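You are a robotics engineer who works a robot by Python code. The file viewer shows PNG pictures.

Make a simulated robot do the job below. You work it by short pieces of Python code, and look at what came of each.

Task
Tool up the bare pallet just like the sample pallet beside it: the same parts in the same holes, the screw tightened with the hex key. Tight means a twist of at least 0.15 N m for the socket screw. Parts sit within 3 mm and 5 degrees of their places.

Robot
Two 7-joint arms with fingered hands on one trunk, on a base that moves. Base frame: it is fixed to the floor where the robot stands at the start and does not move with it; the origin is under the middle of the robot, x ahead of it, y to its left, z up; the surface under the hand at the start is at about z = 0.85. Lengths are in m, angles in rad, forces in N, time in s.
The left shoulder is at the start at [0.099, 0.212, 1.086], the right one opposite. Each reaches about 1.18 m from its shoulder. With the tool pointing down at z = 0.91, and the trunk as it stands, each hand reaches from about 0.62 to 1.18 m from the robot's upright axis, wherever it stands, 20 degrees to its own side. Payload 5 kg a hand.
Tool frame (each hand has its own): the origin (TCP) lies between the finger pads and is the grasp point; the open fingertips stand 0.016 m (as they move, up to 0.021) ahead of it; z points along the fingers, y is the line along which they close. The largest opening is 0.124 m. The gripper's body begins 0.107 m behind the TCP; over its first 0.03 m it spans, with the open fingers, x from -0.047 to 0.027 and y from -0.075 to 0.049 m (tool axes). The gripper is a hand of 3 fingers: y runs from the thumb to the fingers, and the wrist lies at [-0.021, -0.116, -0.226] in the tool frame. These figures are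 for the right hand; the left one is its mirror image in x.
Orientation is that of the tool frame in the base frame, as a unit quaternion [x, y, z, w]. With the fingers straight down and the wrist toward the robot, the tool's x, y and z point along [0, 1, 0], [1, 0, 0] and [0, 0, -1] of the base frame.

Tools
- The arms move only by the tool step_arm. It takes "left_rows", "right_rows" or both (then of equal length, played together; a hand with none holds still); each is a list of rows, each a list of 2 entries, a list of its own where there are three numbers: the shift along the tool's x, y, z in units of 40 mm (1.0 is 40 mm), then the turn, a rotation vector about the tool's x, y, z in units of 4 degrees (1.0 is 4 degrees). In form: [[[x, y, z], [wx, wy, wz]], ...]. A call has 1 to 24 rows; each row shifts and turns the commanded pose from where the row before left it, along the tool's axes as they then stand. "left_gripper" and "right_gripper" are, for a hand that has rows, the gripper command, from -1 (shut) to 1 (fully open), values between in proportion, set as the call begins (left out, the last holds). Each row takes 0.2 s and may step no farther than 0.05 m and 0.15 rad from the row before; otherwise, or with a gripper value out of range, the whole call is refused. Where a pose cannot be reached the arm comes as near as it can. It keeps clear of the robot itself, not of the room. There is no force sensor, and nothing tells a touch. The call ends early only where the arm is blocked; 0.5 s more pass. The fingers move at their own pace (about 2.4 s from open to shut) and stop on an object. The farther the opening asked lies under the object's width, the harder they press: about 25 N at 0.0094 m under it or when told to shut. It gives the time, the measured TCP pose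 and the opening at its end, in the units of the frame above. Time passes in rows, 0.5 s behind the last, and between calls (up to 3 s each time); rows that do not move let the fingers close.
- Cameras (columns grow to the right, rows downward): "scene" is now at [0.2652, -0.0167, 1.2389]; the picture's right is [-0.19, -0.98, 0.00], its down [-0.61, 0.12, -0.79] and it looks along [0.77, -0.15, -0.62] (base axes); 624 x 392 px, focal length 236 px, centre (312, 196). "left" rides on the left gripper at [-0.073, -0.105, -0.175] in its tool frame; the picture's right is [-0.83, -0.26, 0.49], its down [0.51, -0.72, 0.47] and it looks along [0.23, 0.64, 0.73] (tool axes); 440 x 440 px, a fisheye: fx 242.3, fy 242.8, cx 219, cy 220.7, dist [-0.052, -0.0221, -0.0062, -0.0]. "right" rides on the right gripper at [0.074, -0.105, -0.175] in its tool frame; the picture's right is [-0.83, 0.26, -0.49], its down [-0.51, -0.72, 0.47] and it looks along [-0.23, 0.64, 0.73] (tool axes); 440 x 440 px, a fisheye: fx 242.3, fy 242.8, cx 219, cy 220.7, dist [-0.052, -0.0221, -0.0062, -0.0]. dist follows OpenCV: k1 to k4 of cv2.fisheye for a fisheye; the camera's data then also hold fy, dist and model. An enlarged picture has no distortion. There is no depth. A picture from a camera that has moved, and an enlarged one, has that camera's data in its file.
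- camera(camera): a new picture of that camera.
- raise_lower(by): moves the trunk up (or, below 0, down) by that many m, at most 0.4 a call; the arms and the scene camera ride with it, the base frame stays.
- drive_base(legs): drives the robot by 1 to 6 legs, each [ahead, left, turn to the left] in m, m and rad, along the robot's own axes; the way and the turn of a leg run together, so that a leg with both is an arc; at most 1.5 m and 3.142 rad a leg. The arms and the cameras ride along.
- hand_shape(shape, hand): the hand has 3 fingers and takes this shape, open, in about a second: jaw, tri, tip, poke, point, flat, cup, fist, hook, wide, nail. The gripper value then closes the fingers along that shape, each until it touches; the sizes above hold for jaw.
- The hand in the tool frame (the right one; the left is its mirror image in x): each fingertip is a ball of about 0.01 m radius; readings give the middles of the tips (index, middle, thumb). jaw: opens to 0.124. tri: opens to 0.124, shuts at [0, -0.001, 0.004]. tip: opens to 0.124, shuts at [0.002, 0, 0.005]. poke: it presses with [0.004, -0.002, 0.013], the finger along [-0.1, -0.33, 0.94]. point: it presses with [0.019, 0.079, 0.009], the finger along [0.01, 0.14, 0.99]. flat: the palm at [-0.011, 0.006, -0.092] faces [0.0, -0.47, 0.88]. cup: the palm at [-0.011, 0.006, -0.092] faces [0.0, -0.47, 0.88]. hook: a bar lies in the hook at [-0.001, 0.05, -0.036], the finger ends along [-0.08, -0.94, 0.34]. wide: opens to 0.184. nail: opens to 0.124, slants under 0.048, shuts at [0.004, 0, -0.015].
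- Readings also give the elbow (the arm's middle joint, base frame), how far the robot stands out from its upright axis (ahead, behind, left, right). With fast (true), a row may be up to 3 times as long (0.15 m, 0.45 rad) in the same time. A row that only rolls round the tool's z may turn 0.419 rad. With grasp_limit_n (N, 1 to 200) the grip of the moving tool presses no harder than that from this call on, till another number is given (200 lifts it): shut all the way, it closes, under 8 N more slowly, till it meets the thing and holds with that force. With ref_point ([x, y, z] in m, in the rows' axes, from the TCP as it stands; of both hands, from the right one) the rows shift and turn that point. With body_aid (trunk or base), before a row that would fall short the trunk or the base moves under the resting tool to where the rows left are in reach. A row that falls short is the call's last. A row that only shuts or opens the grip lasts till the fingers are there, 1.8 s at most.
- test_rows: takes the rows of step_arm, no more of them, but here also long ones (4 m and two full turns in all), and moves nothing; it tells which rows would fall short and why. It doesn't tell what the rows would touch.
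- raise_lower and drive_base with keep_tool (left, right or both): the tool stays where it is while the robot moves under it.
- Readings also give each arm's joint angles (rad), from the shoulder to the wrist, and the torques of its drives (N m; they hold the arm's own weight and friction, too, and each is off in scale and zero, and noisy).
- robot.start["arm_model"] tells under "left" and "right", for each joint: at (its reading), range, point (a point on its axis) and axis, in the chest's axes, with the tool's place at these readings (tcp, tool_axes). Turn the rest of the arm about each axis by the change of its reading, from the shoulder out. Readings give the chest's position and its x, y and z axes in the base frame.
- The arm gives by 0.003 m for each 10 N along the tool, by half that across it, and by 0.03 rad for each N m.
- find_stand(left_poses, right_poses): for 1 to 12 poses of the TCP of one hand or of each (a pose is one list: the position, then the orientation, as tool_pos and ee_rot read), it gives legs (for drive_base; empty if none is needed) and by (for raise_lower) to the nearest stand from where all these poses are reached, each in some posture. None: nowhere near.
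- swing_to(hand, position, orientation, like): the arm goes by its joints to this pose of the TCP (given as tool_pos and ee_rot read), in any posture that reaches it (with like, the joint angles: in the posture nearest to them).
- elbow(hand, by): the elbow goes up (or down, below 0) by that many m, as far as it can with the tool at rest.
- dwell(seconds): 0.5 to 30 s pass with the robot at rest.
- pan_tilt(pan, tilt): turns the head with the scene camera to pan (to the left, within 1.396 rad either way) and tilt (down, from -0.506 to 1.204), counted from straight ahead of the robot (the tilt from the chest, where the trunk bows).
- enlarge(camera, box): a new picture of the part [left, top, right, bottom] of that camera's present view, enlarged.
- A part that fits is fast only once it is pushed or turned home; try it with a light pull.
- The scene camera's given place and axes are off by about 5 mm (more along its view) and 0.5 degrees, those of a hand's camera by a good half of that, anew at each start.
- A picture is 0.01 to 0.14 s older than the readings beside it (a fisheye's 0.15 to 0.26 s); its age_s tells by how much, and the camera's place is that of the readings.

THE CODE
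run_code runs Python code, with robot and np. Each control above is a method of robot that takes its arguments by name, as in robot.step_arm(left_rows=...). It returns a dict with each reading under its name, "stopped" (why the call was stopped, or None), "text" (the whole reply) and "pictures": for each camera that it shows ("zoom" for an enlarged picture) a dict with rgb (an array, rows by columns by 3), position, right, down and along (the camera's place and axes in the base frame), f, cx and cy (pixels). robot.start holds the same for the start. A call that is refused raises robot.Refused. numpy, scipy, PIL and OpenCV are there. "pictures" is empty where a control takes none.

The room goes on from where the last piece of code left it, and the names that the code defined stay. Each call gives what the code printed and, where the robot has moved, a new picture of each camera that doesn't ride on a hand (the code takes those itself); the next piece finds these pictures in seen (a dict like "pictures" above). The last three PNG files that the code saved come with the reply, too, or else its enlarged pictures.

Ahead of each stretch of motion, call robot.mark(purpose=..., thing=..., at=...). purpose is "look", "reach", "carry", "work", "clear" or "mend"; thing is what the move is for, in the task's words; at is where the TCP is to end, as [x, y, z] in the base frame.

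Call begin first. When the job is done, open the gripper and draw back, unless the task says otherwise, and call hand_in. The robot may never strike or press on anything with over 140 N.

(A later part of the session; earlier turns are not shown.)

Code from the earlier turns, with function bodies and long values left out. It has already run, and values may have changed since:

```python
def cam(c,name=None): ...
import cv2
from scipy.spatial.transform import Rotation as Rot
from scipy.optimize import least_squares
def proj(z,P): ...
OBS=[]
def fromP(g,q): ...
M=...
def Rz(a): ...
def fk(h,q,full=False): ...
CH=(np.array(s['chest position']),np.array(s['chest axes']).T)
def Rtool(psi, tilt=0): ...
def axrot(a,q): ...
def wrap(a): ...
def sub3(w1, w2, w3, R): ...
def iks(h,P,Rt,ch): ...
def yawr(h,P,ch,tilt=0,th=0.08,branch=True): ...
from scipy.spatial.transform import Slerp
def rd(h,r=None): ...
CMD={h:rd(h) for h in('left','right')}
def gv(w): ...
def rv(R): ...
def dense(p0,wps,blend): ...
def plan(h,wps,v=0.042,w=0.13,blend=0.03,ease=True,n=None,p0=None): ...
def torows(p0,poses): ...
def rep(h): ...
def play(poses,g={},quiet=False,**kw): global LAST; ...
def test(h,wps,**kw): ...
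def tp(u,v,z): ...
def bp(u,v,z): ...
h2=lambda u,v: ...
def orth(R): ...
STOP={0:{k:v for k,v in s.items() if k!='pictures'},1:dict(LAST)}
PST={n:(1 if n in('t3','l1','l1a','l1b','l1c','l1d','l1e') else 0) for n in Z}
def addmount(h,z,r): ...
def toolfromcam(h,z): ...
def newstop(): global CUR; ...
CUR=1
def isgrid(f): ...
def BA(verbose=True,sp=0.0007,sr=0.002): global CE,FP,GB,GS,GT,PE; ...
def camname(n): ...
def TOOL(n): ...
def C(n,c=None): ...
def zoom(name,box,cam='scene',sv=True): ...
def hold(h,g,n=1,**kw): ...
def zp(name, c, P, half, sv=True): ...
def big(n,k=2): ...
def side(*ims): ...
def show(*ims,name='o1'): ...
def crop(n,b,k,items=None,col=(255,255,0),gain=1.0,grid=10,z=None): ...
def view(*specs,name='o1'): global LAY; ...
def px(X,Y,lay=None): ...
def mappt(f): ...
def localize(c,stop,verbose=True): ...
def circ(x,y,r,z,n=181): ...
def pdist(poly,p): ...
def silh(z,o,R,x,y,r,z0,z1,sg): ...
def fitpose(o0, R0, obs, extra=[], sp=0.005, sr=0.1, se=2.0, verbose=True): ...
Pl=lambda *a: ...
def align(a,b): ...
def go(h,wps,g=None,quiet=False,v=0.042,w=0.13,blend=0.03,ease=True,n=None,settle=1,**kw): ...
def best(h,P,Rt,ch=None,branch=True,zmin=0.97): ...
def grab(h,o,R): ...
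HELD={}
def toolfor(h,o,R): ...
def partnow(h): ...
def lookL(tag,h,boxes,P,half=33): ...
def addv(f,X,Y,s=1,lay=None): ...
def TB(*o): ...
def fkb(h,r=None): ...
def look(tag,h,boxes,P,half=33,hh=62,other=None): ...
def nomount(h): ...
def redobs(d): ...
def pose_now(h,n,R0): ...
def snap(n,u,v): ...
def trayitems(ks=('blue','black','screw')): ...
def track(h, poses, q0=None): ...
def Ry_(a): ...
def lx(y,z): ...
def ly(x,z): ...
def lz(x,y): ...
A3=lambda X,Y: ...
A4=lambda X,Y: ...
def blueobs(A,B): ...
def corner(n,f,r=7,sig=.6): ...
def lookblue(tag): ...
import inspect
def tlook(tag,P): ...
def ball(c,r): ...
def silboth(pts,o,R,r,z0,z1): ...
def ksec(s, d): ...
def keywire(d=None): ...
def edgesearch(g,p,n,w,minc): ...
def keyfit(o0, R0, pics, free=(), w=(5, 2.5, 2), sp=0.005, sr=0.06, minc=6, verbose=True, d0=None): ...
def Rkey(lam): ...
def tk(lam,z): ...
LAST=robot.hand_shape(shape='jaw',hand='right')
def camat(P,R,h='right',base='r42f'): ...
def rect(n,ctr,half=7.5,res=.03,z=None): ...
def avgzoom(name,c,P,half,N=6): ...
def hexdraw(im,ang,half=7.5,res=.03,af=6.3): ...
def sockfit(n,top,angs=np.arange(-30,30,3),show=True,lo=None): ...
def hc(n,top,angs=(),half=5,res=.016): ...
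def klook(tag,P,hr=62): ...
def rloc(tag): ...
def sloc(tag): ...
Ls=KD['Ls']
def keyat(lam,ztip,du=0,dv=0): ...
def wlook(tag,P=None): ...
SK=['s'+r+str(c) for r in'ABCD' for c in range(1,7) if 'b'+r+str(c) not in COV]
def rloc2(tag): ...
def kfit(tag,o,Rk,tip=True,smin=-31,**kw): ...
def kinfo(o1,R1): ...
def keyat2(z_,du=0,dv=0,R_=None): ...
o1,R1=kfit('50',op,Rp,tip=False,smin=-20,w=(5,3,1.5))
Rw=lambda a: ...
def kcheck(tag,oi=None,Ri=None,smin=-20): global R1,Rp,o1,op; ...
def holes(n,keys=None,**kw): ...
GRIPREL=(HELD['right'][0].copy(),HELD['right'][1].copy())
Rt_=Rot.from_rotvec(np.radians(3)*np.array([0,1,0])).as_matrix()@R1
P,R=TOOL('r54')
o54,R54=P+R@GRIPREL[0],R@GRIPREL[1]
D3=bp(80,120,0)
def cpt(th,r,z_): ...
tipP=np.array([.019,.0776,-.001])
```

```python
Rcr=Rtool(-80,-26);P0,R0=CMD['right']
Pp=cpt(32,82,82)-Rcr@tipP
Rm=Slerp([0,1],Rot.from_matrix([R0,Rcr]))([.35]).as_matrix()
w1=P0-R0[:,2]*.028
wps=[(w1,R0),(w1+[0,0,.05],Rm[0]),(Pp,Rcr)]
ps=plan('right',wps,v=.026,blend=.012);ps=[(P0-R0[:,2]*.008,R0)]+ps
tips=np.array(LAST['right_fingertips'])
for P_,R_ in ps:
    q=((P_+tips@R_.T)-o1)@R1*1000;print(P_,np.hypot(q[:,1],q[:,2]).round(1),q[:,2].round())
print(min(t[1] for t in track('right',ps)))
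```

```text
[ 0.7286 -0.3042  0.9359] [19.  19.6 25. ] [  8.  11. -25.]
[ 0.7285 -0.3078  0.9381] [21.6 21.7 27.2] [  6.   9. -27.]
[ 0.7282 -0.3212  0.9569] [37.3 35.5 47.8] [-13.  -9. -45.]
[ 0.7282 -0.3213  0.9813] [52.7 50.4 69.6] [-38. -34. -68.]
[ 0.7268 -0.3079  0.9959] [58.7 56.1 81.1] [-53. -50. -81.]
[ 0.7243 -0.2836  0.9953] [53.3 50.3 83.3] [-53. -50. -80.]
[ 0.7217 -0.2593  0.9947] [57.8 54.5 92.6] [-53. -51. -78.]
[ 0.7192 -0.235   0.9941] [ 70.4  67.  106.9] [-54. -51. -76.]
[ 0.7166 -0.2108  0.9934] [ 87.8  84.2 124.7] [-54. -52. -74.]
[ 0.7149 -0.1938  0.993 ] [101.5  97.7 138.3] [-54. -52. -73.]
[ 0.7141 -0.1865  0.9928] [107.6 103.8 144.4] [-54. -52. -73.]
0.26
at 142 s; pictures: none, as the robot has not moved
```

```python
robot.mark(purpose='reach',thing='hex key',at=Pp.tolist())
play({'right':ps},quiet=True)
LAST=robot.hand_shape(shape='point',hand='right');newstop();rep('right')
cam('right','r56f');PST['r56f']=CUR
zp('t56w','scene',bp(60,130,70),60,False);zp('l56w','left',bp(60,130,70),45,False)
it=[(M['key'],o1,R1)]
view(('t56w',(150,0,480,392),3,it),('l56w',(60,60,380,380),3,it),name='o1')
```

```text
right t 146.6 pos [ 0.7142 -0.1874  0.9927] err mm [ 0.1 -0.9 -0.1] rot err deg [ 0.15 -0.31  0.06] w 0.0 stop None
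  tips [[0.0194, 0.0807, -0.0009], [-0.0139, -0.0094, -0.0636], [0.023, 0.0411, -0.033]] q [2.51, 0.833, -1.623, 1.847, -1.459, 1.822, -0.747] tau [36.65, -4.53, 16.67, -1.62, -0.49, 0.26, 0.07] elb [0.4297, -0.5396, 1.185] chest [0.0831, -0.0013, 1.0957]
at 147 s; pictures: scene, r56f.png, o1.png
```

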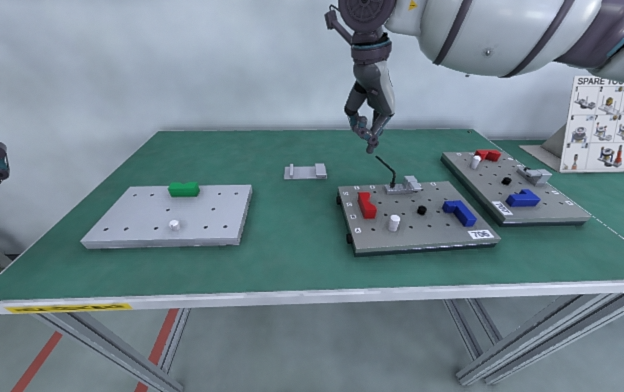

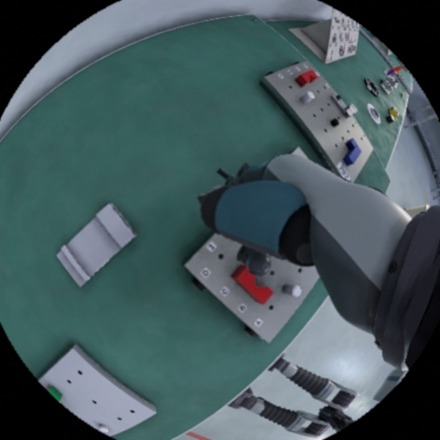

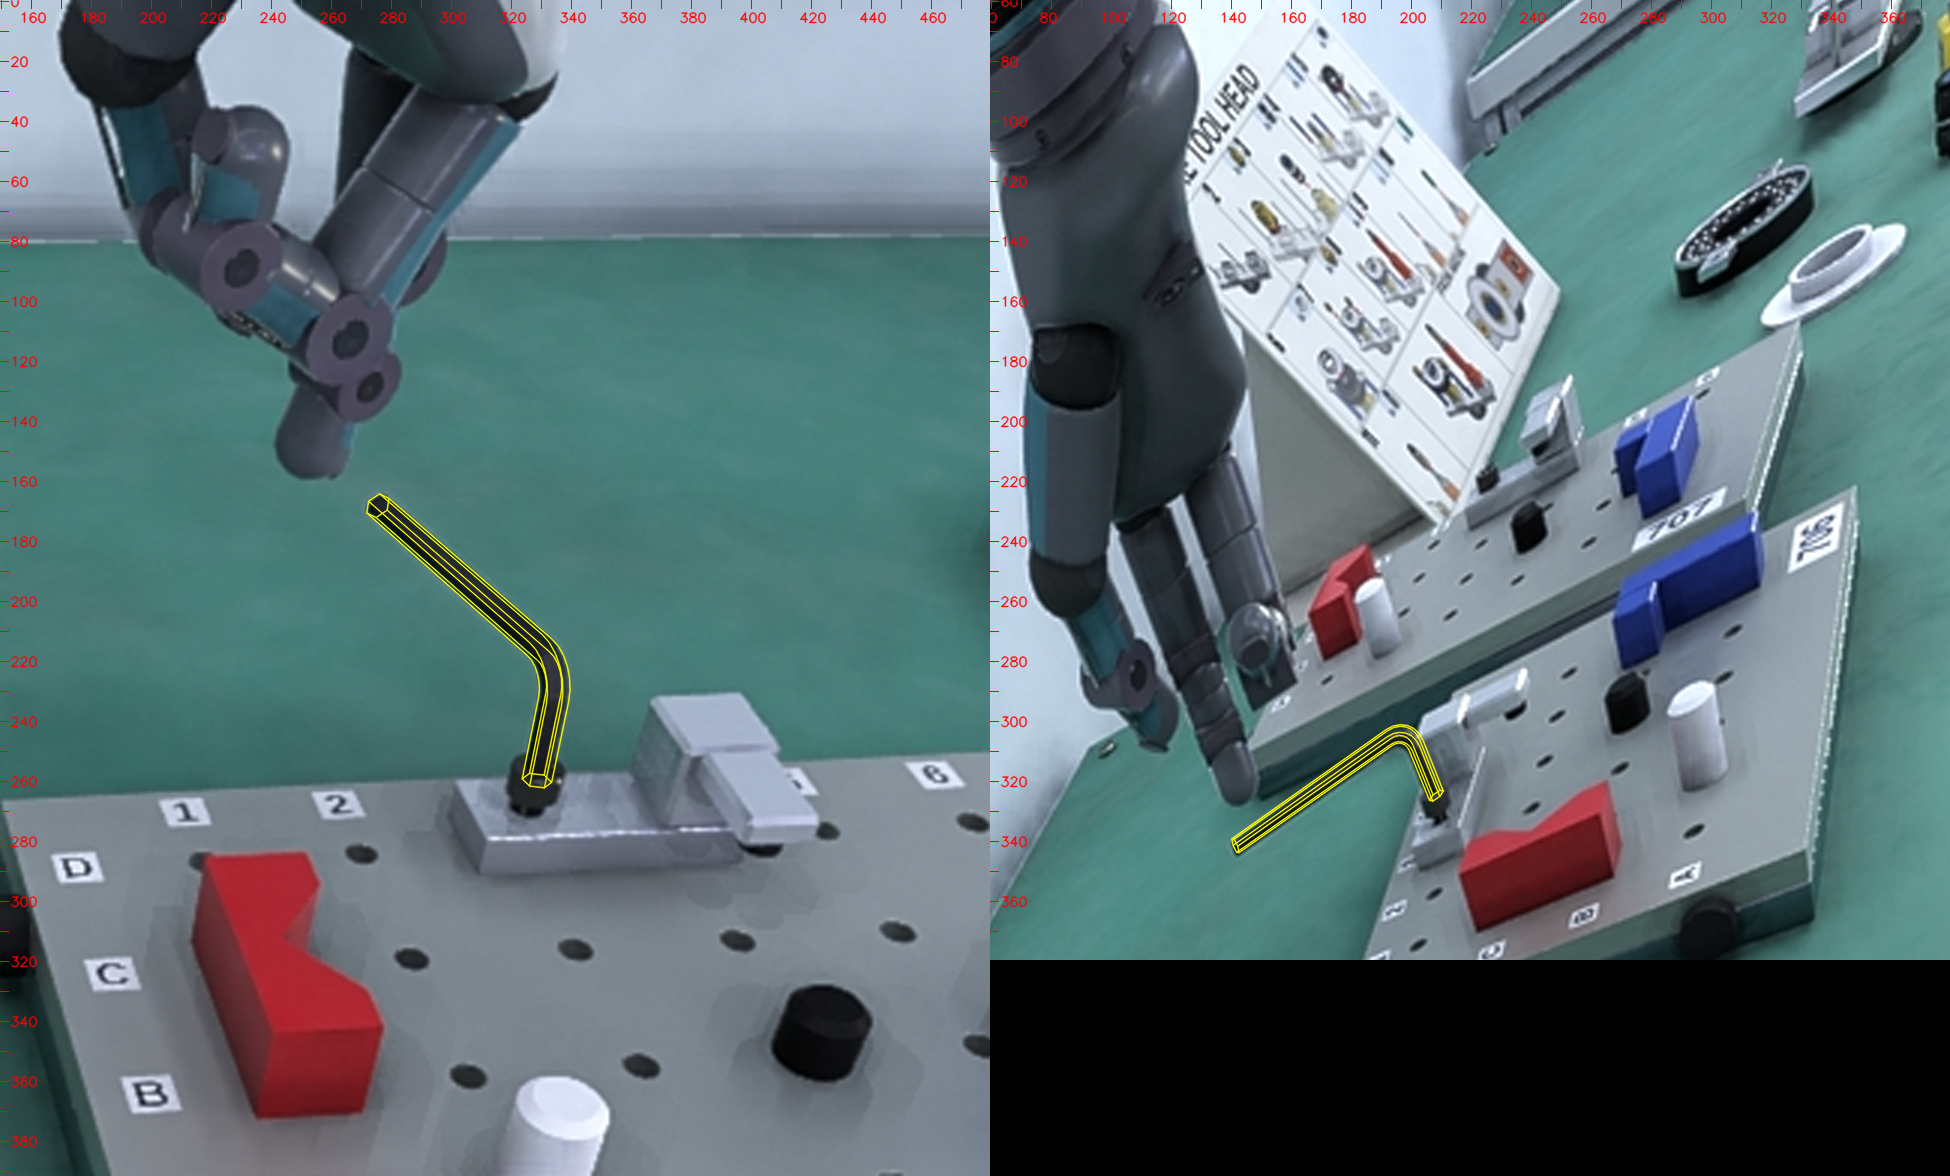

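```python
def rloc3(tag):
    n='r'+tag;cam('right',n+'f');PST[n+'f']=CUR
    zp(n,'right',bp(20,40,0),60,False);holes(n);zp(n+'b','right',fromP(GS,np.array([.08,.04,0])),55,False);holes(n+'b',keys=SK)
    localize('right',CUR);P,R=TOOL(n);print('tool vs cmd',((P-CMD['right'][0])*1000).round(1),np.degrees(rv(R@CMD['right'][1].T)).round(2))
    q=(P+R@LAST['right_fingertips'][0]-D3)*1000;print('fingertip r',np.hypot(q[0],q[1]).round(1),'th',np.degrees(np.arctan2(q[1],q[0])).round(1),'z',q[2].round(1));return P,R
CMD['right']=rloc3('56');tipP=np.array(LAST['right_fingertips'][0])
fp_=lambda th,r,z_:(cpt(th,r,z_)-Rcr@tipP,Rcr)
ps=[fp_(*a) for a in((32,81,72),(30,81,58),(25,81,48),(18,81,46),(10,81,45.8),(2,81,45.8),(-7,81,45.8),(-16,81,45.7),(-26,81,45.7),(-34,81,45.7),(-38,81,45.7),(-38,81,45.7),(-38,81,45.7))]
robot.mark(purpose='work',thing='hex key',at=ps[-1][0].tolist())
play({'right':ps});newstop()
def Rstand(lam,slope=-4.8): 
    R_=Rkey(lam);return cv2.Rodrigues(R_[:,1]*np.radians(slope))[0]@R_
kinfo(o1,Rstand(3.5))
def ccheck(tag,lam,ztip,rng_t=[(-20,70)],rng_l=[(-20,70)],fit=True):
    global o1,R1
    rloc3(tag);P=bp(80,120,35)
    zp('t'+tag,'scene',P,33,False);zp('l'+tag,'left',P,37,False);holes('t'+tag);holes('l'+tag);sloc(tag)
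    R1=Rstand(lam);o1=bp(80,120,ztip)-R1[:,2]*Ls/1000
    if fit:
        o1,R1,_=keyfit(o1,R1,{'t'+tag:rng_t,'l'+tag:rng_l},w=(7,4,2,1.5),minc=3);kinfo(o1,R1)
    it=[(M['key'],o1,R1)]
    view(('t'+tag,(130,40,490,300),3,it,(255,255,0),1.3),('l'+tag,(120,150,330,330),4,it,(255,255,0),1.3),name='o1')
ccheck('57',-47,20.5)
```

```text
loc right 61 17 [-0.8  1.7  0.2  0.3  2.2 -0.3] rms 0.14 max 0.3
tool vs cmd [-1.2  0.7 -0.7] [ 0.05 -0.19  0.01]
fingertip r 80.9 th 30.9 z 79.9
right t 149.4 pos [ 0.7081 -0.2785  0.9581] err mm [ 0.6 -1.3  0.1] rot err deg [-0.38  0.32  0.21] w 0.0 stop None
  tips [[0.0189, 0.078, 0.0001], [-0.0138, -0.0085, -0.07], [0.0227, 0.0366, -0.034]] q [2.477, 0.99, -1.656, 1.871, -1.534, 1.796, -0.888] tau [33.59, -6.04, 16.52, -1.8, -0.36, 0.36, 0.08] elb [0.3816, -0.5901, 1.1629] chest [0.0823, 0.0001, 1.0988]
tip [ 79.87 119.97  20.68] corner [ 79.43 122.62  52.72] lam 3.5 lever slope -4.8 roll 0.0
loc right 62 23 [-0.4  1.1  0.3 -1.3  2.   1.5] rms 0.14 max 0.4
tool vs cmd [-0.4  0.4  0.6] [-0.37  0.26  0.06]
fingertip r 78.1 th -37.0 z 46.9
loc scene 62 20 [-0.1 -0.   0.   0.  -0.   0.1] rms 0.21 max 0.5
loc left 62 14 [-0.3 -0.1  0.2 -2.3  0.1 -0.7] rms 0.33 max 1.0
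key o [ 0.6769 -0.2974  0.9295] d mm [-0.4  0.3 -0.7] rot deg [-0.6 -1.8  1. ] {'Ls': 32.15, 'Ll': 91.4, 'rb': 9.25, 'af': 6.0} sd [0.18 0.19 0.18] [0.42 0.36 0.09] bias px [-0.42 -0.39]
   t57 72 med 0.1
   l57 68 med 0.11
tip [ 80.03 120.57  19.74] corner [ 81.52 121.56  51.84] lam -45.92 lever slope -3.07 roll -0.89
at 149 s; pictures: scene, r56f.png, r57f.png, o1.png
```

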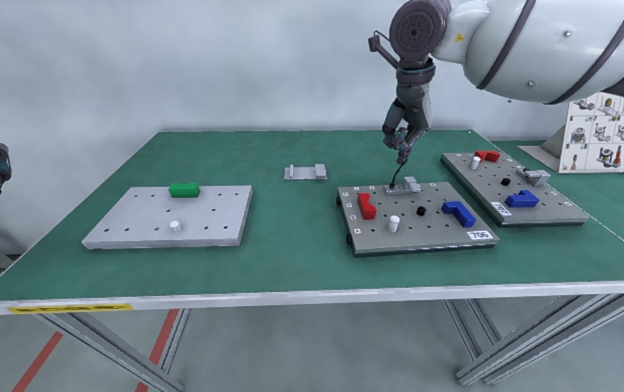

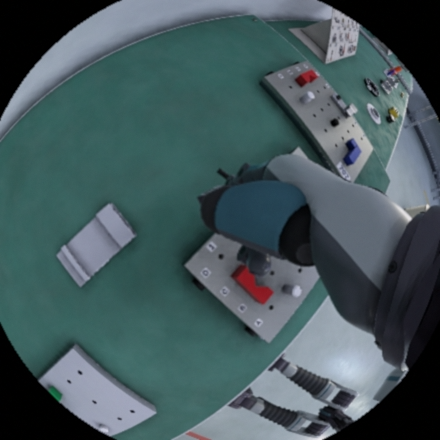

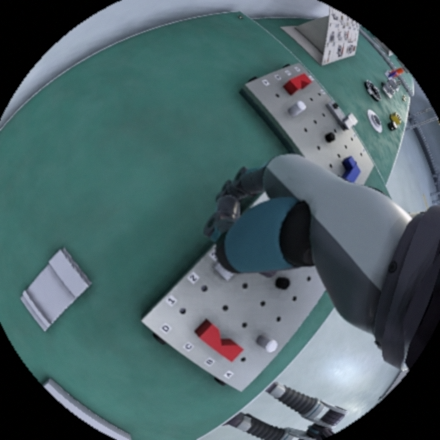

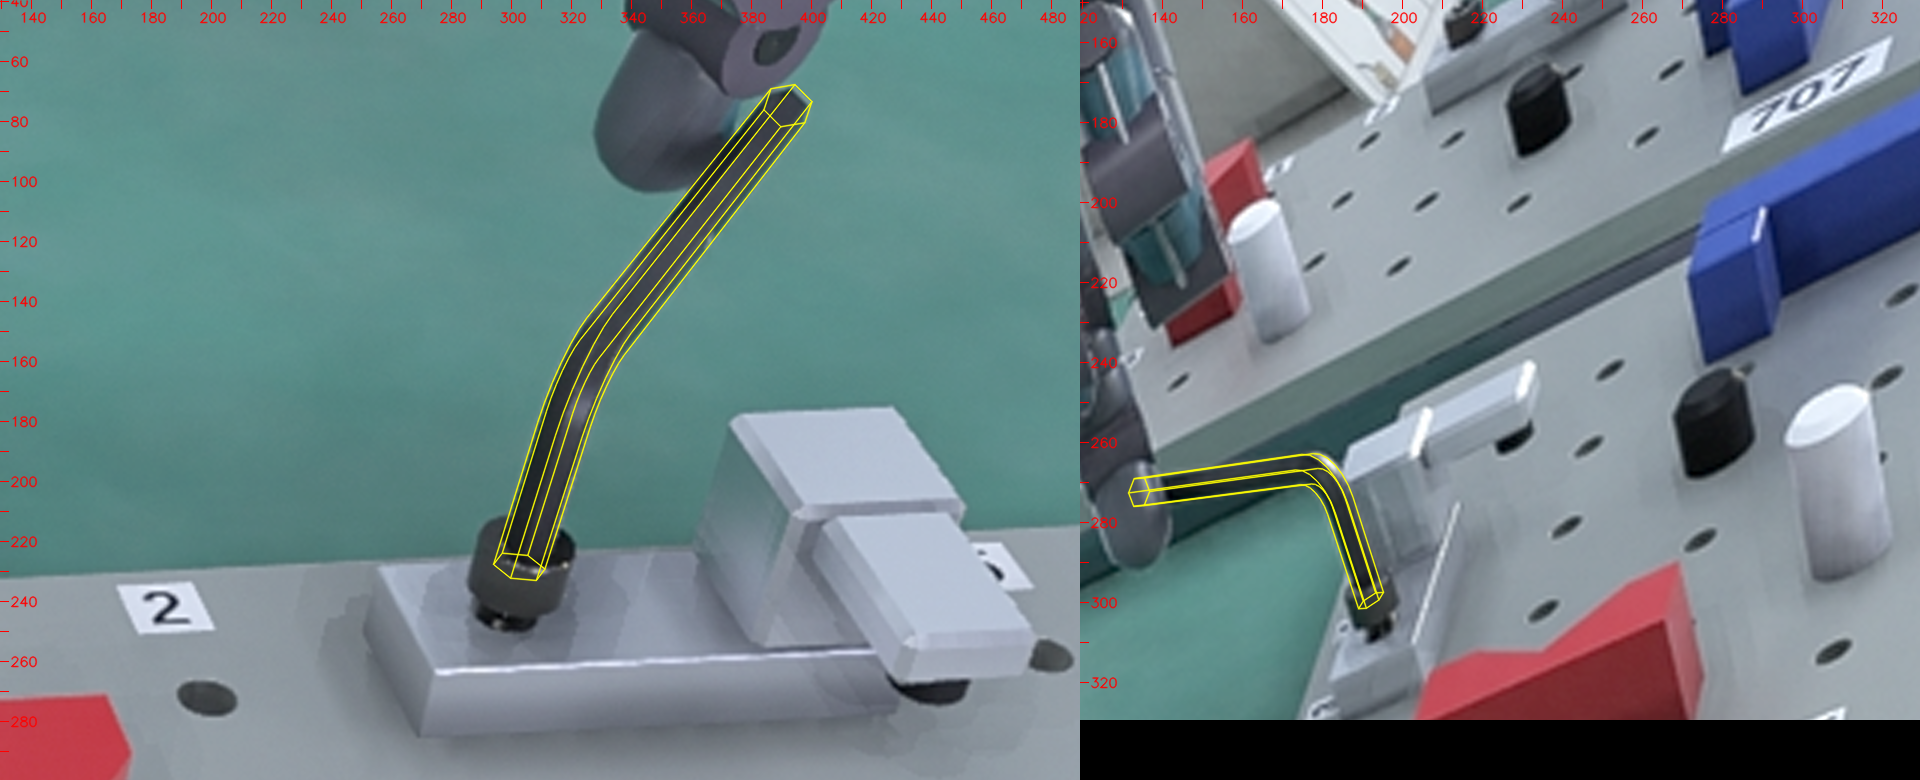

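```python
def headz(n,z0,show=False):
    z=C(n);g=cv2.GaussianBlur(cv2.cvtColor(z['rgb'],cv2.COLOR_RGB2GRAY).astype(np.float32),(0,0),.5)
    c=np.array(z['position'])-D3;a0=np.arctan2(c[1],c[0]);side_=np.array([-np.sin(a0),np.cos(a0),0]);x=np.array([z0,0,0.])
    def pt(x,a,dz): return D3+(side_*x[1]+np.array([6.5*np.cos(a0+a),6.5*np.sin(a0+a),x[0]+dz]))/1000
    for w in(3.5,2,1.5):
        ob=[]
        for a,dz in [(np.radians(a),0) for a in range(-80,81,6)]+[(s*np.pi/2,dz) for s in(1,-1) for dz in(1,2,3,4)]:
            p=proj(z,pt(x,a,dz));t=(proj(z,pt(x,a+.01,dz))-p) if dz==0 else (proj(z,pt(x,a,dz+.1))-p);t/=np.linalg.norm(t);nn=np.array([-t[1],t[0]])
            if nn@(p-proj(z,D3+[0,0,(x[0]+dz+.001)/1000]))<0: nn=-nn
            q=edgesearch(g,p,nn,w,7)
            if q is not None: ob.append((a,dz,q,nn))
        so=least_squares(lambda x:np.r_[[((proj(z,pt(x,a,dz))-q)@nn+x[2])/.25 for a,dz,q,nn in ob],x[2]/.5],x,loss='cauchy');x=so.x
    print(n,'head bottom z %.2f lat %.2f bias %.2f n %d med %.2f'%(x[0],x[1],x[2],len(ob),np.median(np.abs(so.fun))*.25));return x[0]
for n in('t42','t43','t48','t49','t53','t55','t57'): headz(n,16.7)
```

```text
t42 head bottom z 16.68 lat -0.06 bias -0.36 n 24 med 0.05
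t43 head bottom z 16.70 lat -0.06 bias -0.37 n 24 med 0.07
t48 head bottom z 16.33 lat -0.05 bias -0.82 n 23 med 0.05
t49 head bottom z 16.29 lat -0.07 bias -0.85 n 24 med 0.05
t53 head bottom z 16.35 lat -0.05 bias -0.82 n 23 med 0.08
t55 head bottom z 16.48 lat -0.02 bias -0.64 n 23 med 0.07
t57 head bottom z 16.25 lat -0.06 bias -0.69 n 23 med 0.14
at 149 s; pictures: none, as the robot has not moved
```

```python
src=inspect.getsource(headz).replace('x[2]/.5]','(x[2]+.4)/.005]').replace('x=np.array([z0,0,0.])','x=np.array([z0,0,-.4])');exec(src)
for n in('t42','t43','t48','t49','t53','t55','t57'): headz(n,16.7)
```

```text
t42 head bottom z 16.65 lat -0.06 bias -0.40 n 24 med 0.04
t43 head bottom z 16.68 lat -0.06 bias -0.40 n 24 med 0.06
t48 head bottom z 16.59 lat -0.02 bias -0.40 n 23 med 0.21
t49 head bottom z 16.58 lat -0.05 bias -0.40 n 23 med 0.21
t53 head bottom z 16.64 lat -0.02 bias -0.40 n 22 med 0.18
t55 head bottom z 16.63 lat -0.04 bias -0.40 n 23 med 0.11
t57 head bottom z 16.45 lat -0.02 bias -0.40 n 23 med 0.10
at 149 s; pictures: none, as the robot has not moved
```

```python
CMD['right']=TOOL('r57');tipP=np.array(LAST['right_fingertips'][0]);TH=-37.
def zlev(th): return 46.0+(th+37)/360*1.25-.3
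def crank(dth,step=19,r=82,settle=2):
    global TH
    N=int(np.ceil(dth/step+1.2));st=np.ones(N);st[0]=.5;st[-1]=.35;st[-2]=.75 if N>2 else st[-2]
    ths=TH-np.cumsum(st)/st.sum()*dth;rr=r-(1-st)*2
    ps=[fp_(t,q,zlev(t)) for t,q in zip(ths,rr)];ps+=[ps[-1]]*settle;TH=ths[-1]
    robot.mark(purpose='work',thing='socket screw',at=ps[-1][0].tolist())
    play({'right':ps});newstop()
crank(360)
ccheck('58',TH-9,19.0);headz('t58',15.2)
```

```text
right t 154.1 pos [ 0.7094 -0.2795  0.9558] err mm [ 0.3 -0.9 -0.6] rot err deg [ 0.24 -0.16 -0.03] w 0.0 stop None
  tips [[0.0189, 0.078, 0.0001], [-0.0138, -0.0085, -0.07], [0.0227, 0.0366, -0.034]] q [2.503, 0.997, -1.686, 1.868, -1.525, 1.772, -0.897] tau [33.88, -5.75, 16.7, -1.96, -0.46, 0.26, 0.06] elb [0.3791, -0.5954, 1.1674] chest [0.0845, -0.0001, 1.0966]
loc right 63 23 [-1.3  1.8 -0.5  1.2 -0.3 -0.3] rms 0.14 max 0.4
tool vs cmd [ 0.9 -1.3  0.1] [ 0.21 -0.07 -0.01]
fingertip r 82.2 th -37.3 z 44.4
loc scene 63 20 [-0.1  0.   0.   0.1  0.   0.1] rms 0.19 max 0.4
loc left 63 17 [-0.4 -0.2  0.2 -1.9  0.2 -0.7] rms 0.35 max 1.0
key o [ 0.6758 -0.2963  0.9282] d mm [-1.5  1.4 -0.6] rot deg [-2.8 -3.7 -0.5] {'Ls': 32.15, 'Ll': 91.4, 'rb': 9.25, 'af': 6.0} sd [0.18 0.19 0.19] [0.42 0.35 0.09] bias px [-0.45 -0.34]
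   t58 73 med 0.08
   l58 69 med 0.1
tip [ 80.09 120.59  18.31] corner [ 80.5  120.39  50.45] lam -46.5 lever slope -0.21 roll -0.78
t58 head bottom z 15.20 lat -0.00 bias -0.40 n 23 med 0.10
at 154 s; pictures: scene, r58f.png, o1.png
```

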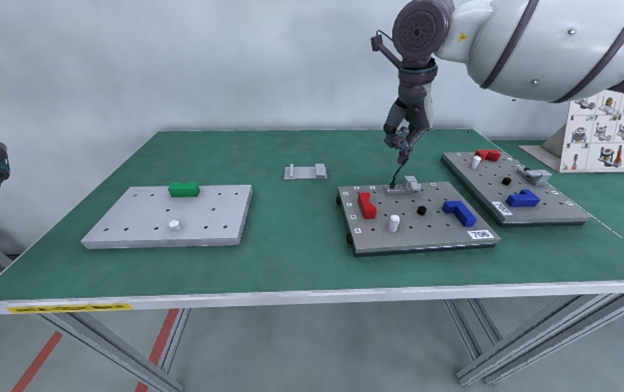

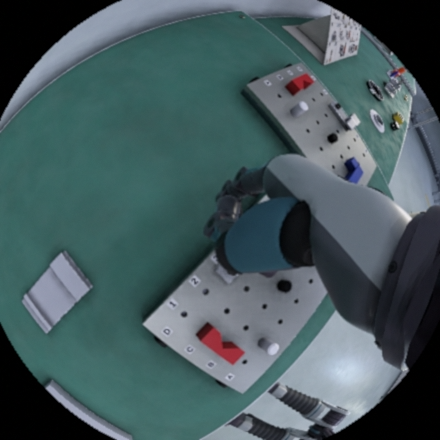

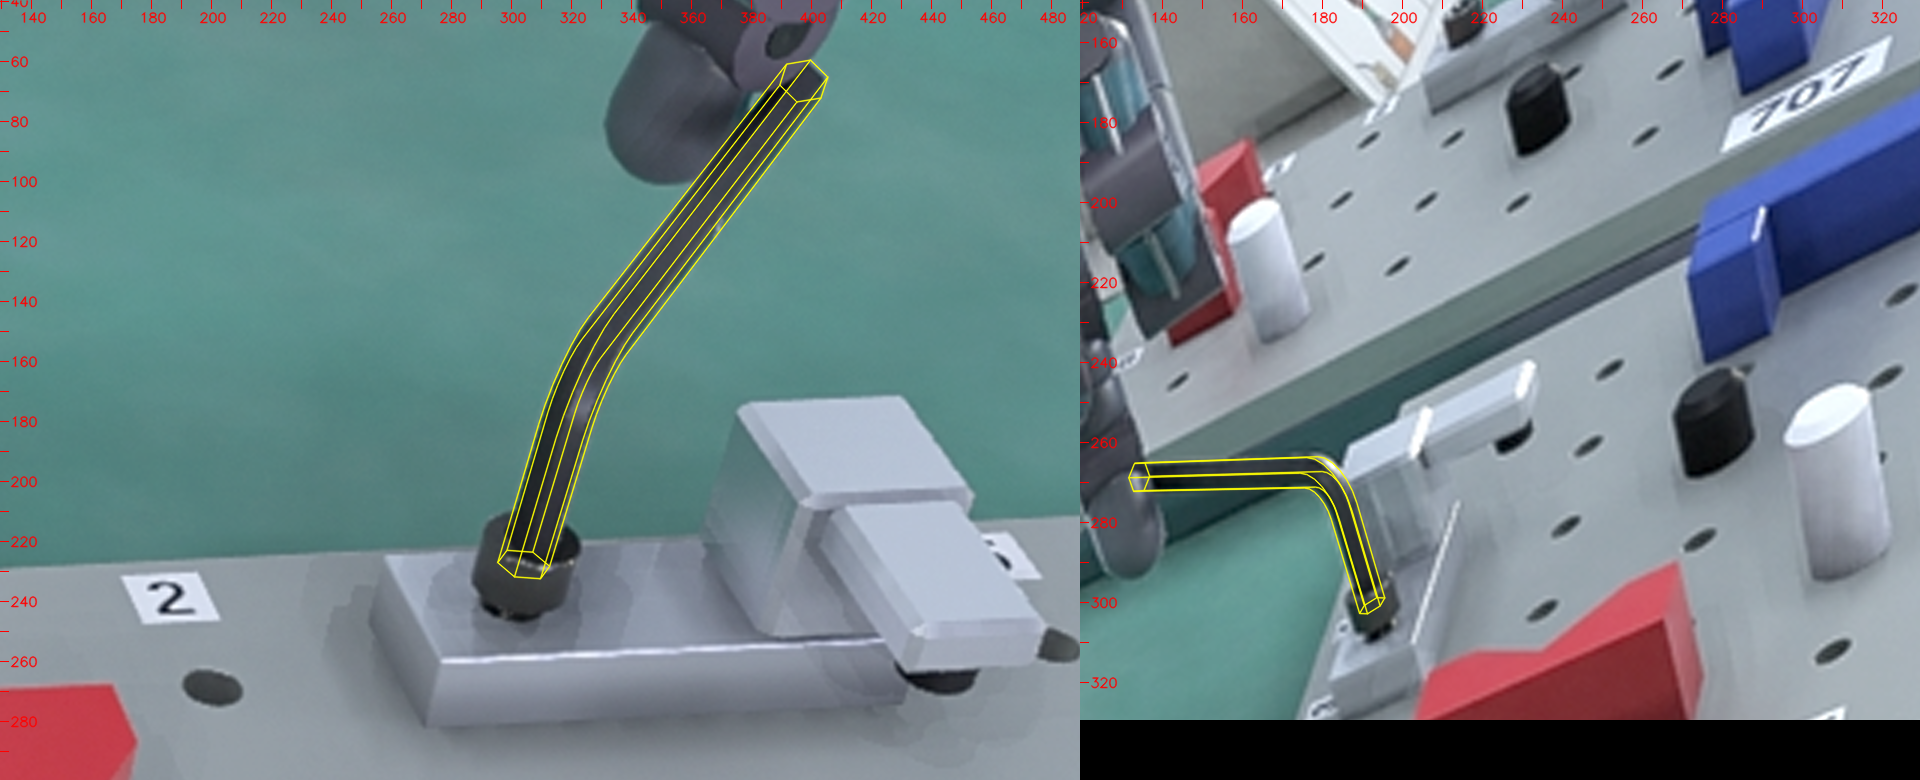

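```python
CMD['right']=TOOL('r58');TH=-397.3
crank(360,r=81)
ccheck('59',TH-9,17.5);headz('t59',13.95)
```

```text
right t 158.8 pos [ 0.7087 -0.2792  0.955 ] err mm [ 0.6 -0.9 -0.2] rot err deg [-0.   -0.21  0.08] w 0.0 stop None
  tips [[0.0189, 0.078, 0.0001], [-0.0138, -0.0085, -0.07], [0.0227, 0.0366, -0.034]] q [2.484, 0.997, -1.676, 1.876, -1.536, 1.773, -0.89] tau [32.5, -5.7, 16.94, -2.22, -0.41, 0.24, 0.02] elb [0.3791, -0.5954, 1.1674] chest [0.0832, 0.0005, 1.1007]
loc right 64 23 [-1.4  0.4 -0.1 -1.3  1.4  0.3] rms 0.14 max 0.3
tool vs cmd [-0.6  0.1  0.2] [-0.05 -0.13  0.13]
fingertip r 79.3 th -37.4 z 43.5
loc scene 64 20 [-0.1 -0.  -0.   0.   0.   0. ] rms 0.15 max 0.3
loc left 64 14 [-0.3 -0.2  0.2 -2.6 -0.5 -1.3] rms 0.26 max 0.7
key o [ 0.6757 -0.2963  0.9271] d mm [-1.6  1.4 -0.2] rot deg [-2.5 -3.7 -0.5] {'Ls': 32.15, 'Ll': 91.4, 'rb': 9.25, 'af': 6.0} sd [0.18 0.19 0.19] [0.44 0.38 0.09] bias px [-0.48 -0.37]
   t59 73 med 0.1
   l59 67 med 0.14
tip [ 79.9  120.44  17.24] corner [ 80.5  120.29  49.37] lam -46.8 lever slope -0.49 roll -0.99
t59 head bottom z 13.88 lat -0.04 bias -0.40 n 35 med 0.20
at 159 s; pictures: scene, r59f.png, o1.png
```

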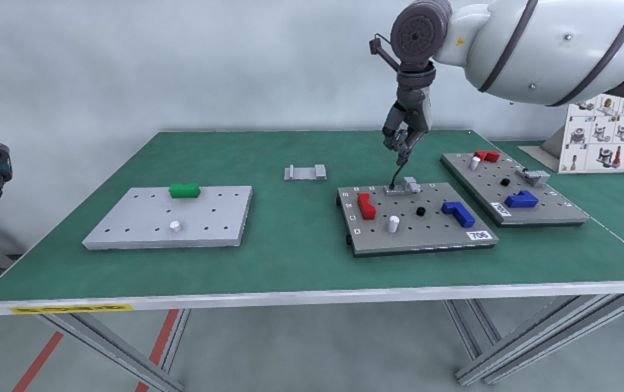

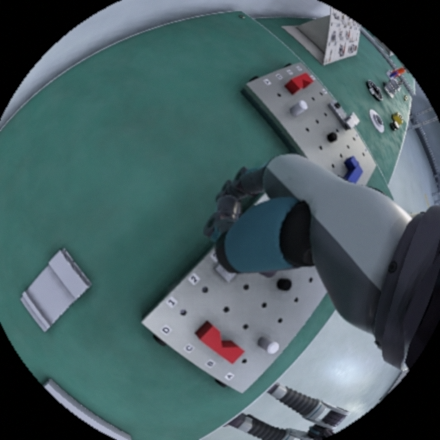

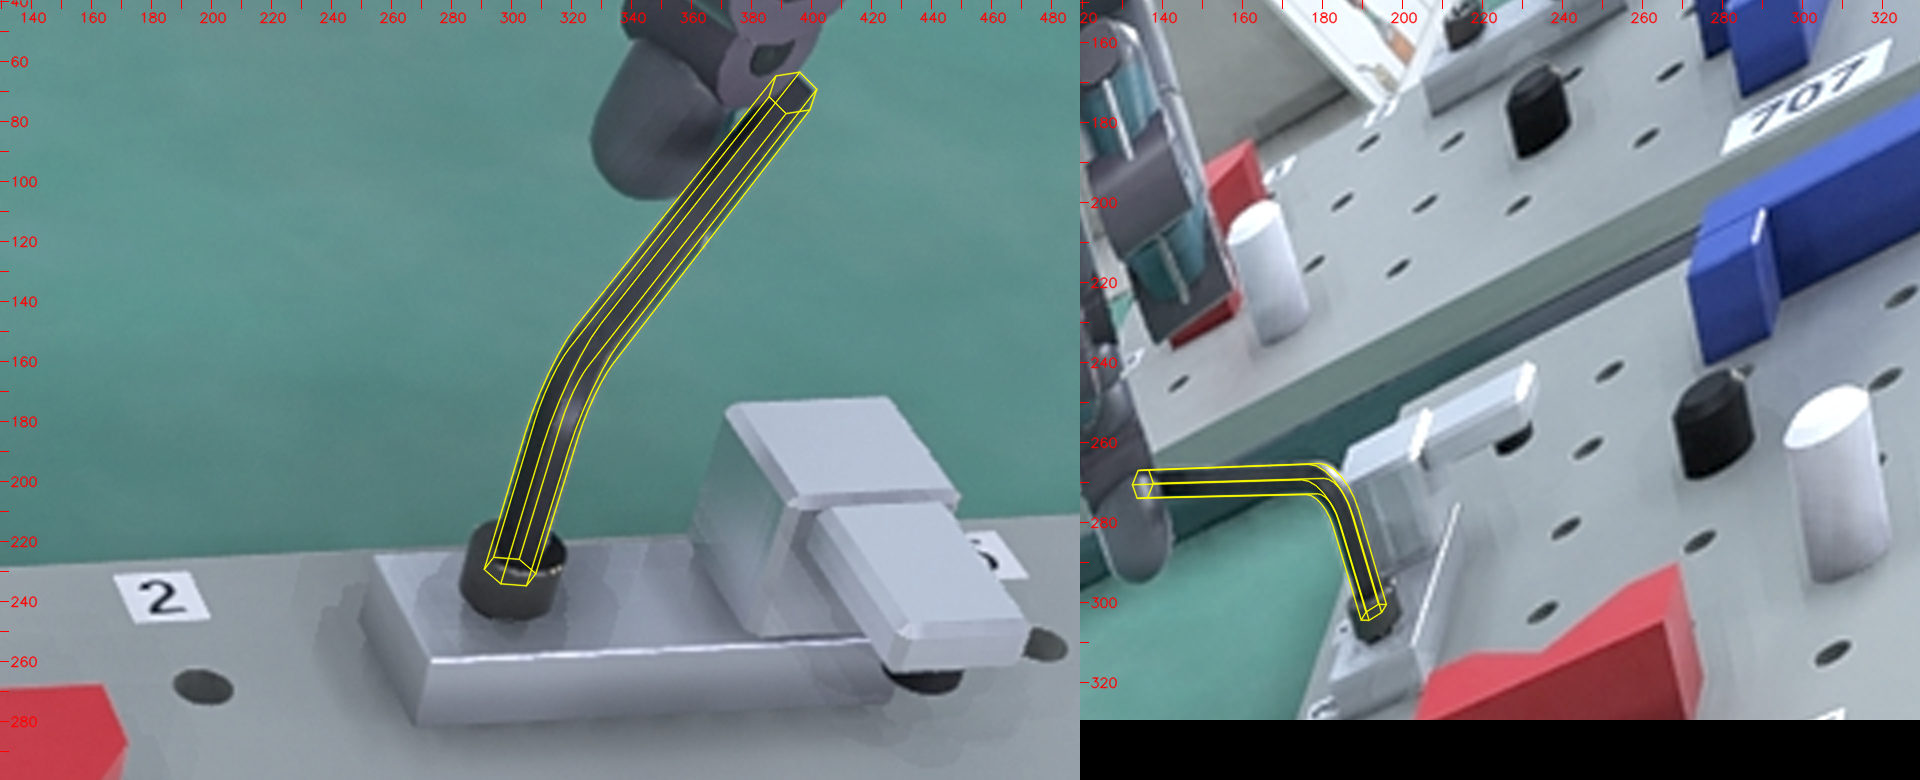

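```python
D3b=D3.copy();D3=fromP(GS,np.array([.08,.12,0]))
avgzoom('t59s','scene',D3+[0,0,.015],33,4);holes('t59s',keys=SK);print([(o[2],(proj(C('t59s'),mappt(o[2]))-o[3:5]).round(2)) for o in OBS if o[1]=='t59s'])
zs=headz('t59s',12);u,v=proj(C('t59s'),D3+[0,0,.015]).round().astype(int)
view(('t59s',(u-60,v-40,u+60,v+40),8,[(M['screw'],D3+[0,0,.012],np.eye(3))],(255,255,0),1.3),name='o2')
D3=D3b
CMD['right']=TOOL('r59');TH=-757.4
def zlev(th): return 43.3
crank(360,r=82)
ccheck('60',TH-9,16.2);headz('t60',12.7)
```

```text
[('sA3', array([0.08, 0.05])), ('sA4', array([0.1, 0.1])), ('sA5', array([0.19, 0.14])), ('sB2', array([-0.15, -0.12])), ('sB3', array([0.12, 0.1 ])), ('sB5', array([0.14, 0.24])), ('sC2', array([-0.08,  0.05])), ('sC3', array([-0.05,  0.05])), ('sC4', array([-0.01,  0.1 ])), ('sD1', array([-0.14, -0.  ])), ('sD2', array([-0.11,  0.07])), ('sD5', array([-0.05,  0.08]))]
t59s head bottom z 12.09 lat -0.05 bias -0.40 n 20 med 0.05
right t 163.5 pos [ 0.7096 -0.2797  0.955 ] err mm [ 0.8 -0.6 -0.3] rot err deg [-0.   -0.21  0.08] w 0.0 stop None
  tips [[0.0189, 0.078, 0.0001], [-0.0138, -0.0085, -0.07], [0.0227, 0.0366, -0.034]] q [2.491, 0.995, -1.679, 1.871, -1.534, 1.773, -0.894] tau [32.53, -5.16, 17.15, -1.5, -0.63, 0.28, 0.07] elb [0.3808, -0.5929, 1.1663] chest [0.0831, 0.0011, 1.0996]
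loc right 65 23 [-0.9  0.9 -0.6 -1.   0.5 -1.2] rms 0.16 max 0.4
tool vs cmd [0.2 0.2 0.1] [-0.04 -0.11  0.12]
fingertip r 80.9 th -37.1 z 43.5
loc scene 65 20 [-0.1 -0.1  0.   0.   0.  -0. ] rms 0.22 max 0.4
loc left 65 14 [-0.4 -0.4  0.3 -2.2 -0.3 -1.1] rms 0.3 max 0.7
key o [ 0.6758 -0.2963  0.9256] d mm [-1.5  1.4 -0.3] rot deg [-2.6 -3.8  0.2] {'Ls': 32.15, 'Ll': 91.4, 'rb': 9.25, 'af': 6.0} sd [0.19 0.19 0.18] [0.44 0.38 0.09] bias px [-0.45 -0.38]
   t60 73 med 0.08
   l60 67 med 0.12
tip [ 79.99 120.6   15.8 ] corner [ 80.52 120.38  47.94] lam -46.12 lever slope -0.31 roll -0.99
t60 head bottom z 12.72 lat -0.00 bias -0.40 n 35 med 0.06
at 164 s; pictures: scene, o2.png, r60f.png, o1.png
```

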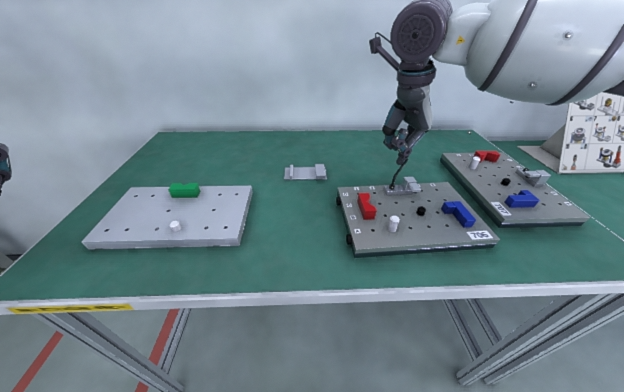

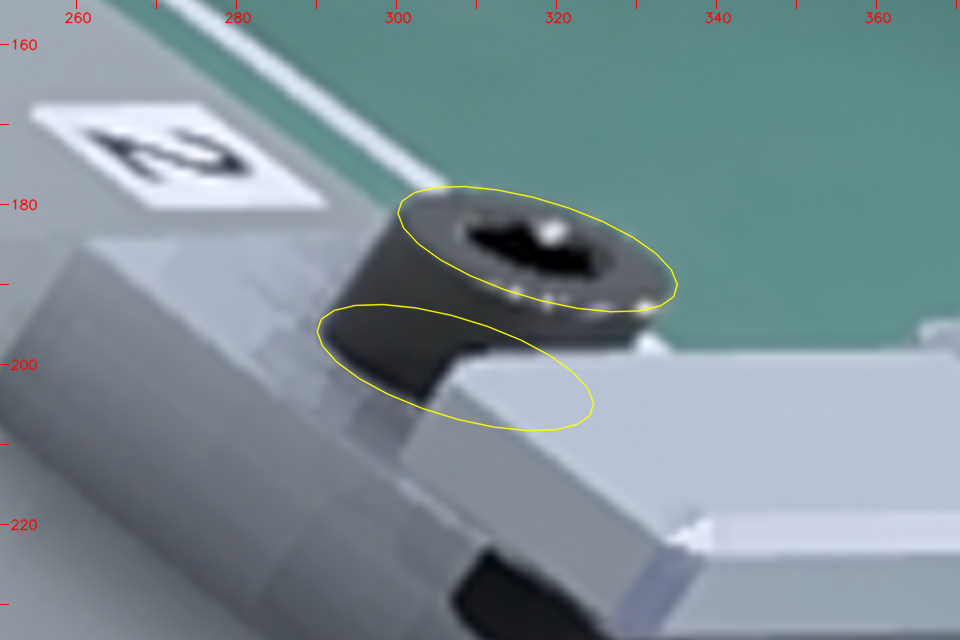

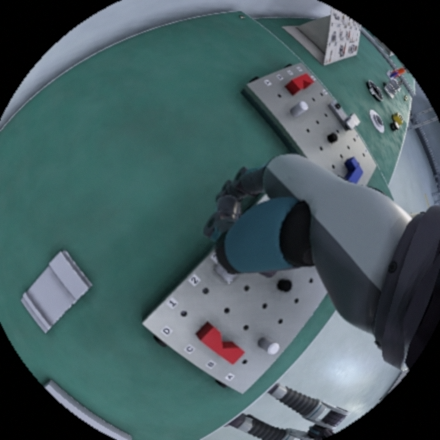

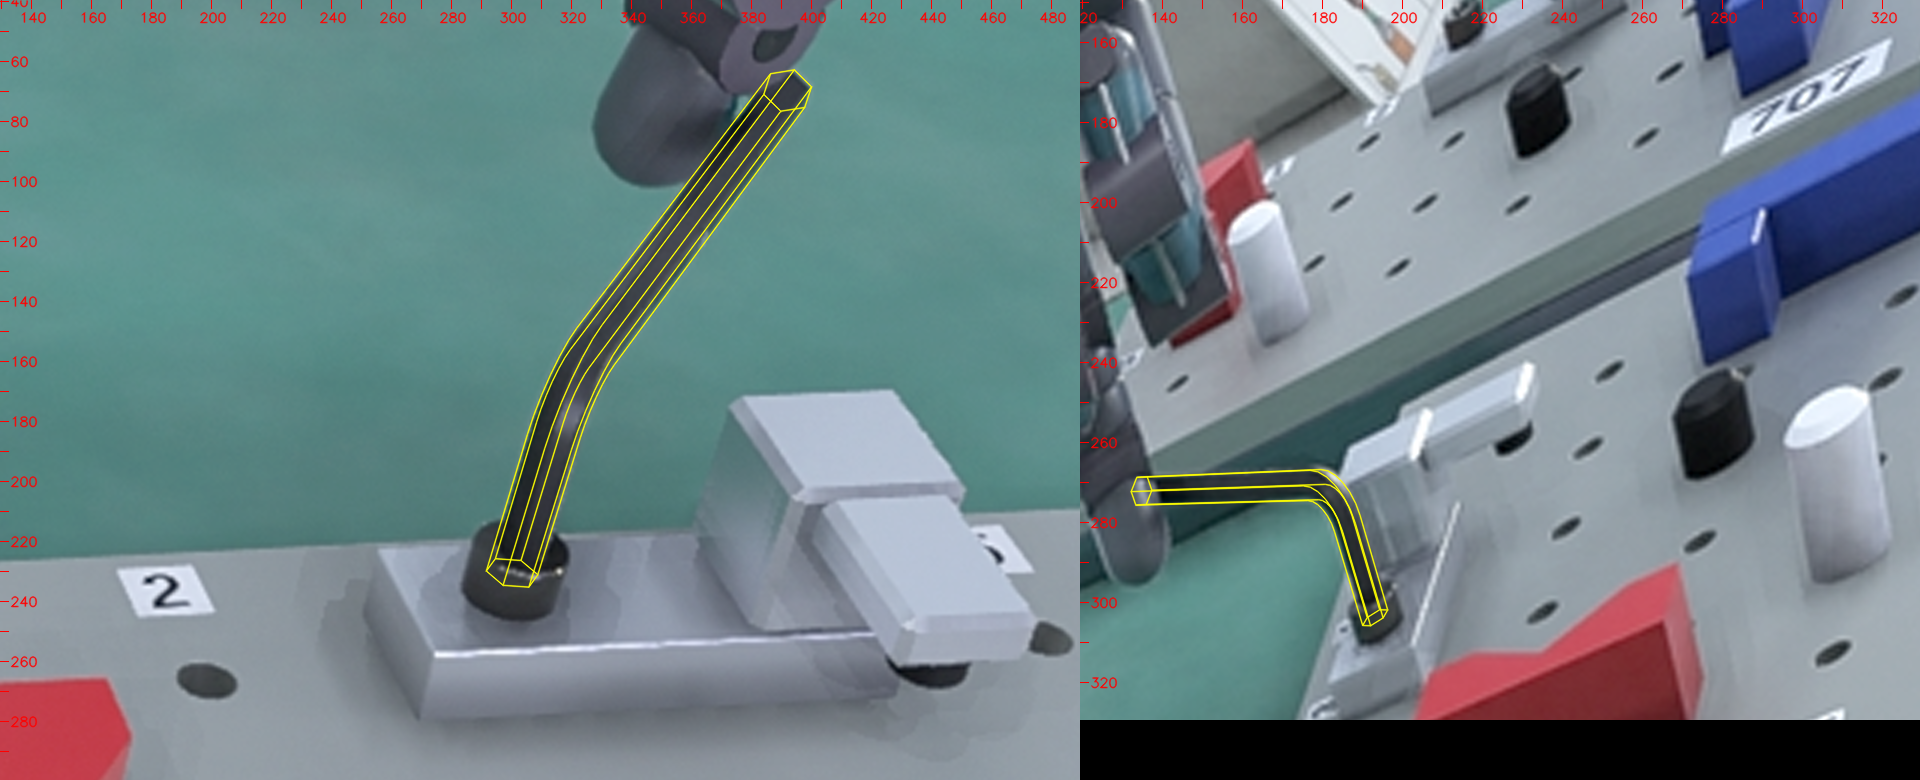

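```python
CMD['right']=TOOL('r60');TH=-1117.1
crank(135,step=17,r=81.5)
ccheck('61',TH-9,15.4,rng_t=[(-20,-10),(10,55)],rng_l=[(-20,65)]);headz('t61',12.25)
def wrench(L0,L1):
    # force at the fingertip from the change of the wrist and elbow torques (rough)
    q=np.array(L1['right_joint angles']);P,Rt,ax,pt=fk('right',q,True);tip=P+Rt@np.array(L1['right_fingertips'][0])
    J=np.cross(ax,tip-pt);return J@np.array([L1['chest x'],L1['chest y'],L1['chest z']]) if 'chest x' in L1 else J@CH[1].T
print([k for k in LAST if 'chest' in k]);print(wrench(LAST,LAST).round(2))
```

```text
right t 166.0 pos [ 0.5668 -0.2417  0.9558] err mm [ 1.6 -0.6  0.5] rot err deg [-0.05  0.35  0.2 ] w 0.0 stop None
  tips [[0.0189, 0.078, 0.0001], [-0.0138, -0.0085, -0.07], [0.0227, 0.0366, -0.034]] q [2.55, 1.114, -1.655, 2.246, -1.419, 1.812, -0.627] tau [25.97, -6.48, 15.05, -2.29, -0.27, 0.25, 0.13] elb [0.3281, -0.6259, 1.1664] chest [0.0845, 0.0004, 1.0956]
loc right 66 19 [-0.4  1.6  0.8 -1.9  0.3 -0.6] rms 0.2 max 0.5
tool vs cmd [ 0.7 -0.9  1.2] [-0.17  0.28 -0.  ]
fingertip r 79.8 th -171.3 z 44.6
loc scene 66 17 [-0.1 -0.   0.   0.  -0.   0.1] rms 0.29 max 1.1
loc left 66 13 [-0.3 -0.3  0.1 -1.4 -0.1 -0.4] rms 0.23 max 0.5
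key o [ 0.6753 -0.2955  0.926 ] d mm [2.6 0.2 0.9] rot deg [-0.3  4.8  0.8] {'Ls': 32.15, 'Ll': 91.4, 'rb': 9.25, 'af': 6.0} sd [0.24 0.29 0.24] [1.04 0.35 0.4 ] bias px [-0.53 -0.31]
   t61 34 med 0.08
   l61 70 med 0.11
tip [ 79.93 119.88  16.15] corner [ 79.72 119.85  48.3 ] lam 179.74 lever slope -0.0 roll -0.38
t61 head bottom z 12.27 lat 0.01 bias -0.40 n 35 med 0.02
['chest position', 'chest axes']
[[ 0.16  0.    0.5 ]
 [-0.09 -0.41 -0.03]
 [ 0.16  0.14  0.41]
 [-0.31  0.19 -0.1 ]
 [-0.25  0.12 -0.08]
 [-0.13 -0.26  0.04]
 [-0.01 -0.04  0.01]]
at 166 s; pictures: scene, r61f.png, o1.png
```

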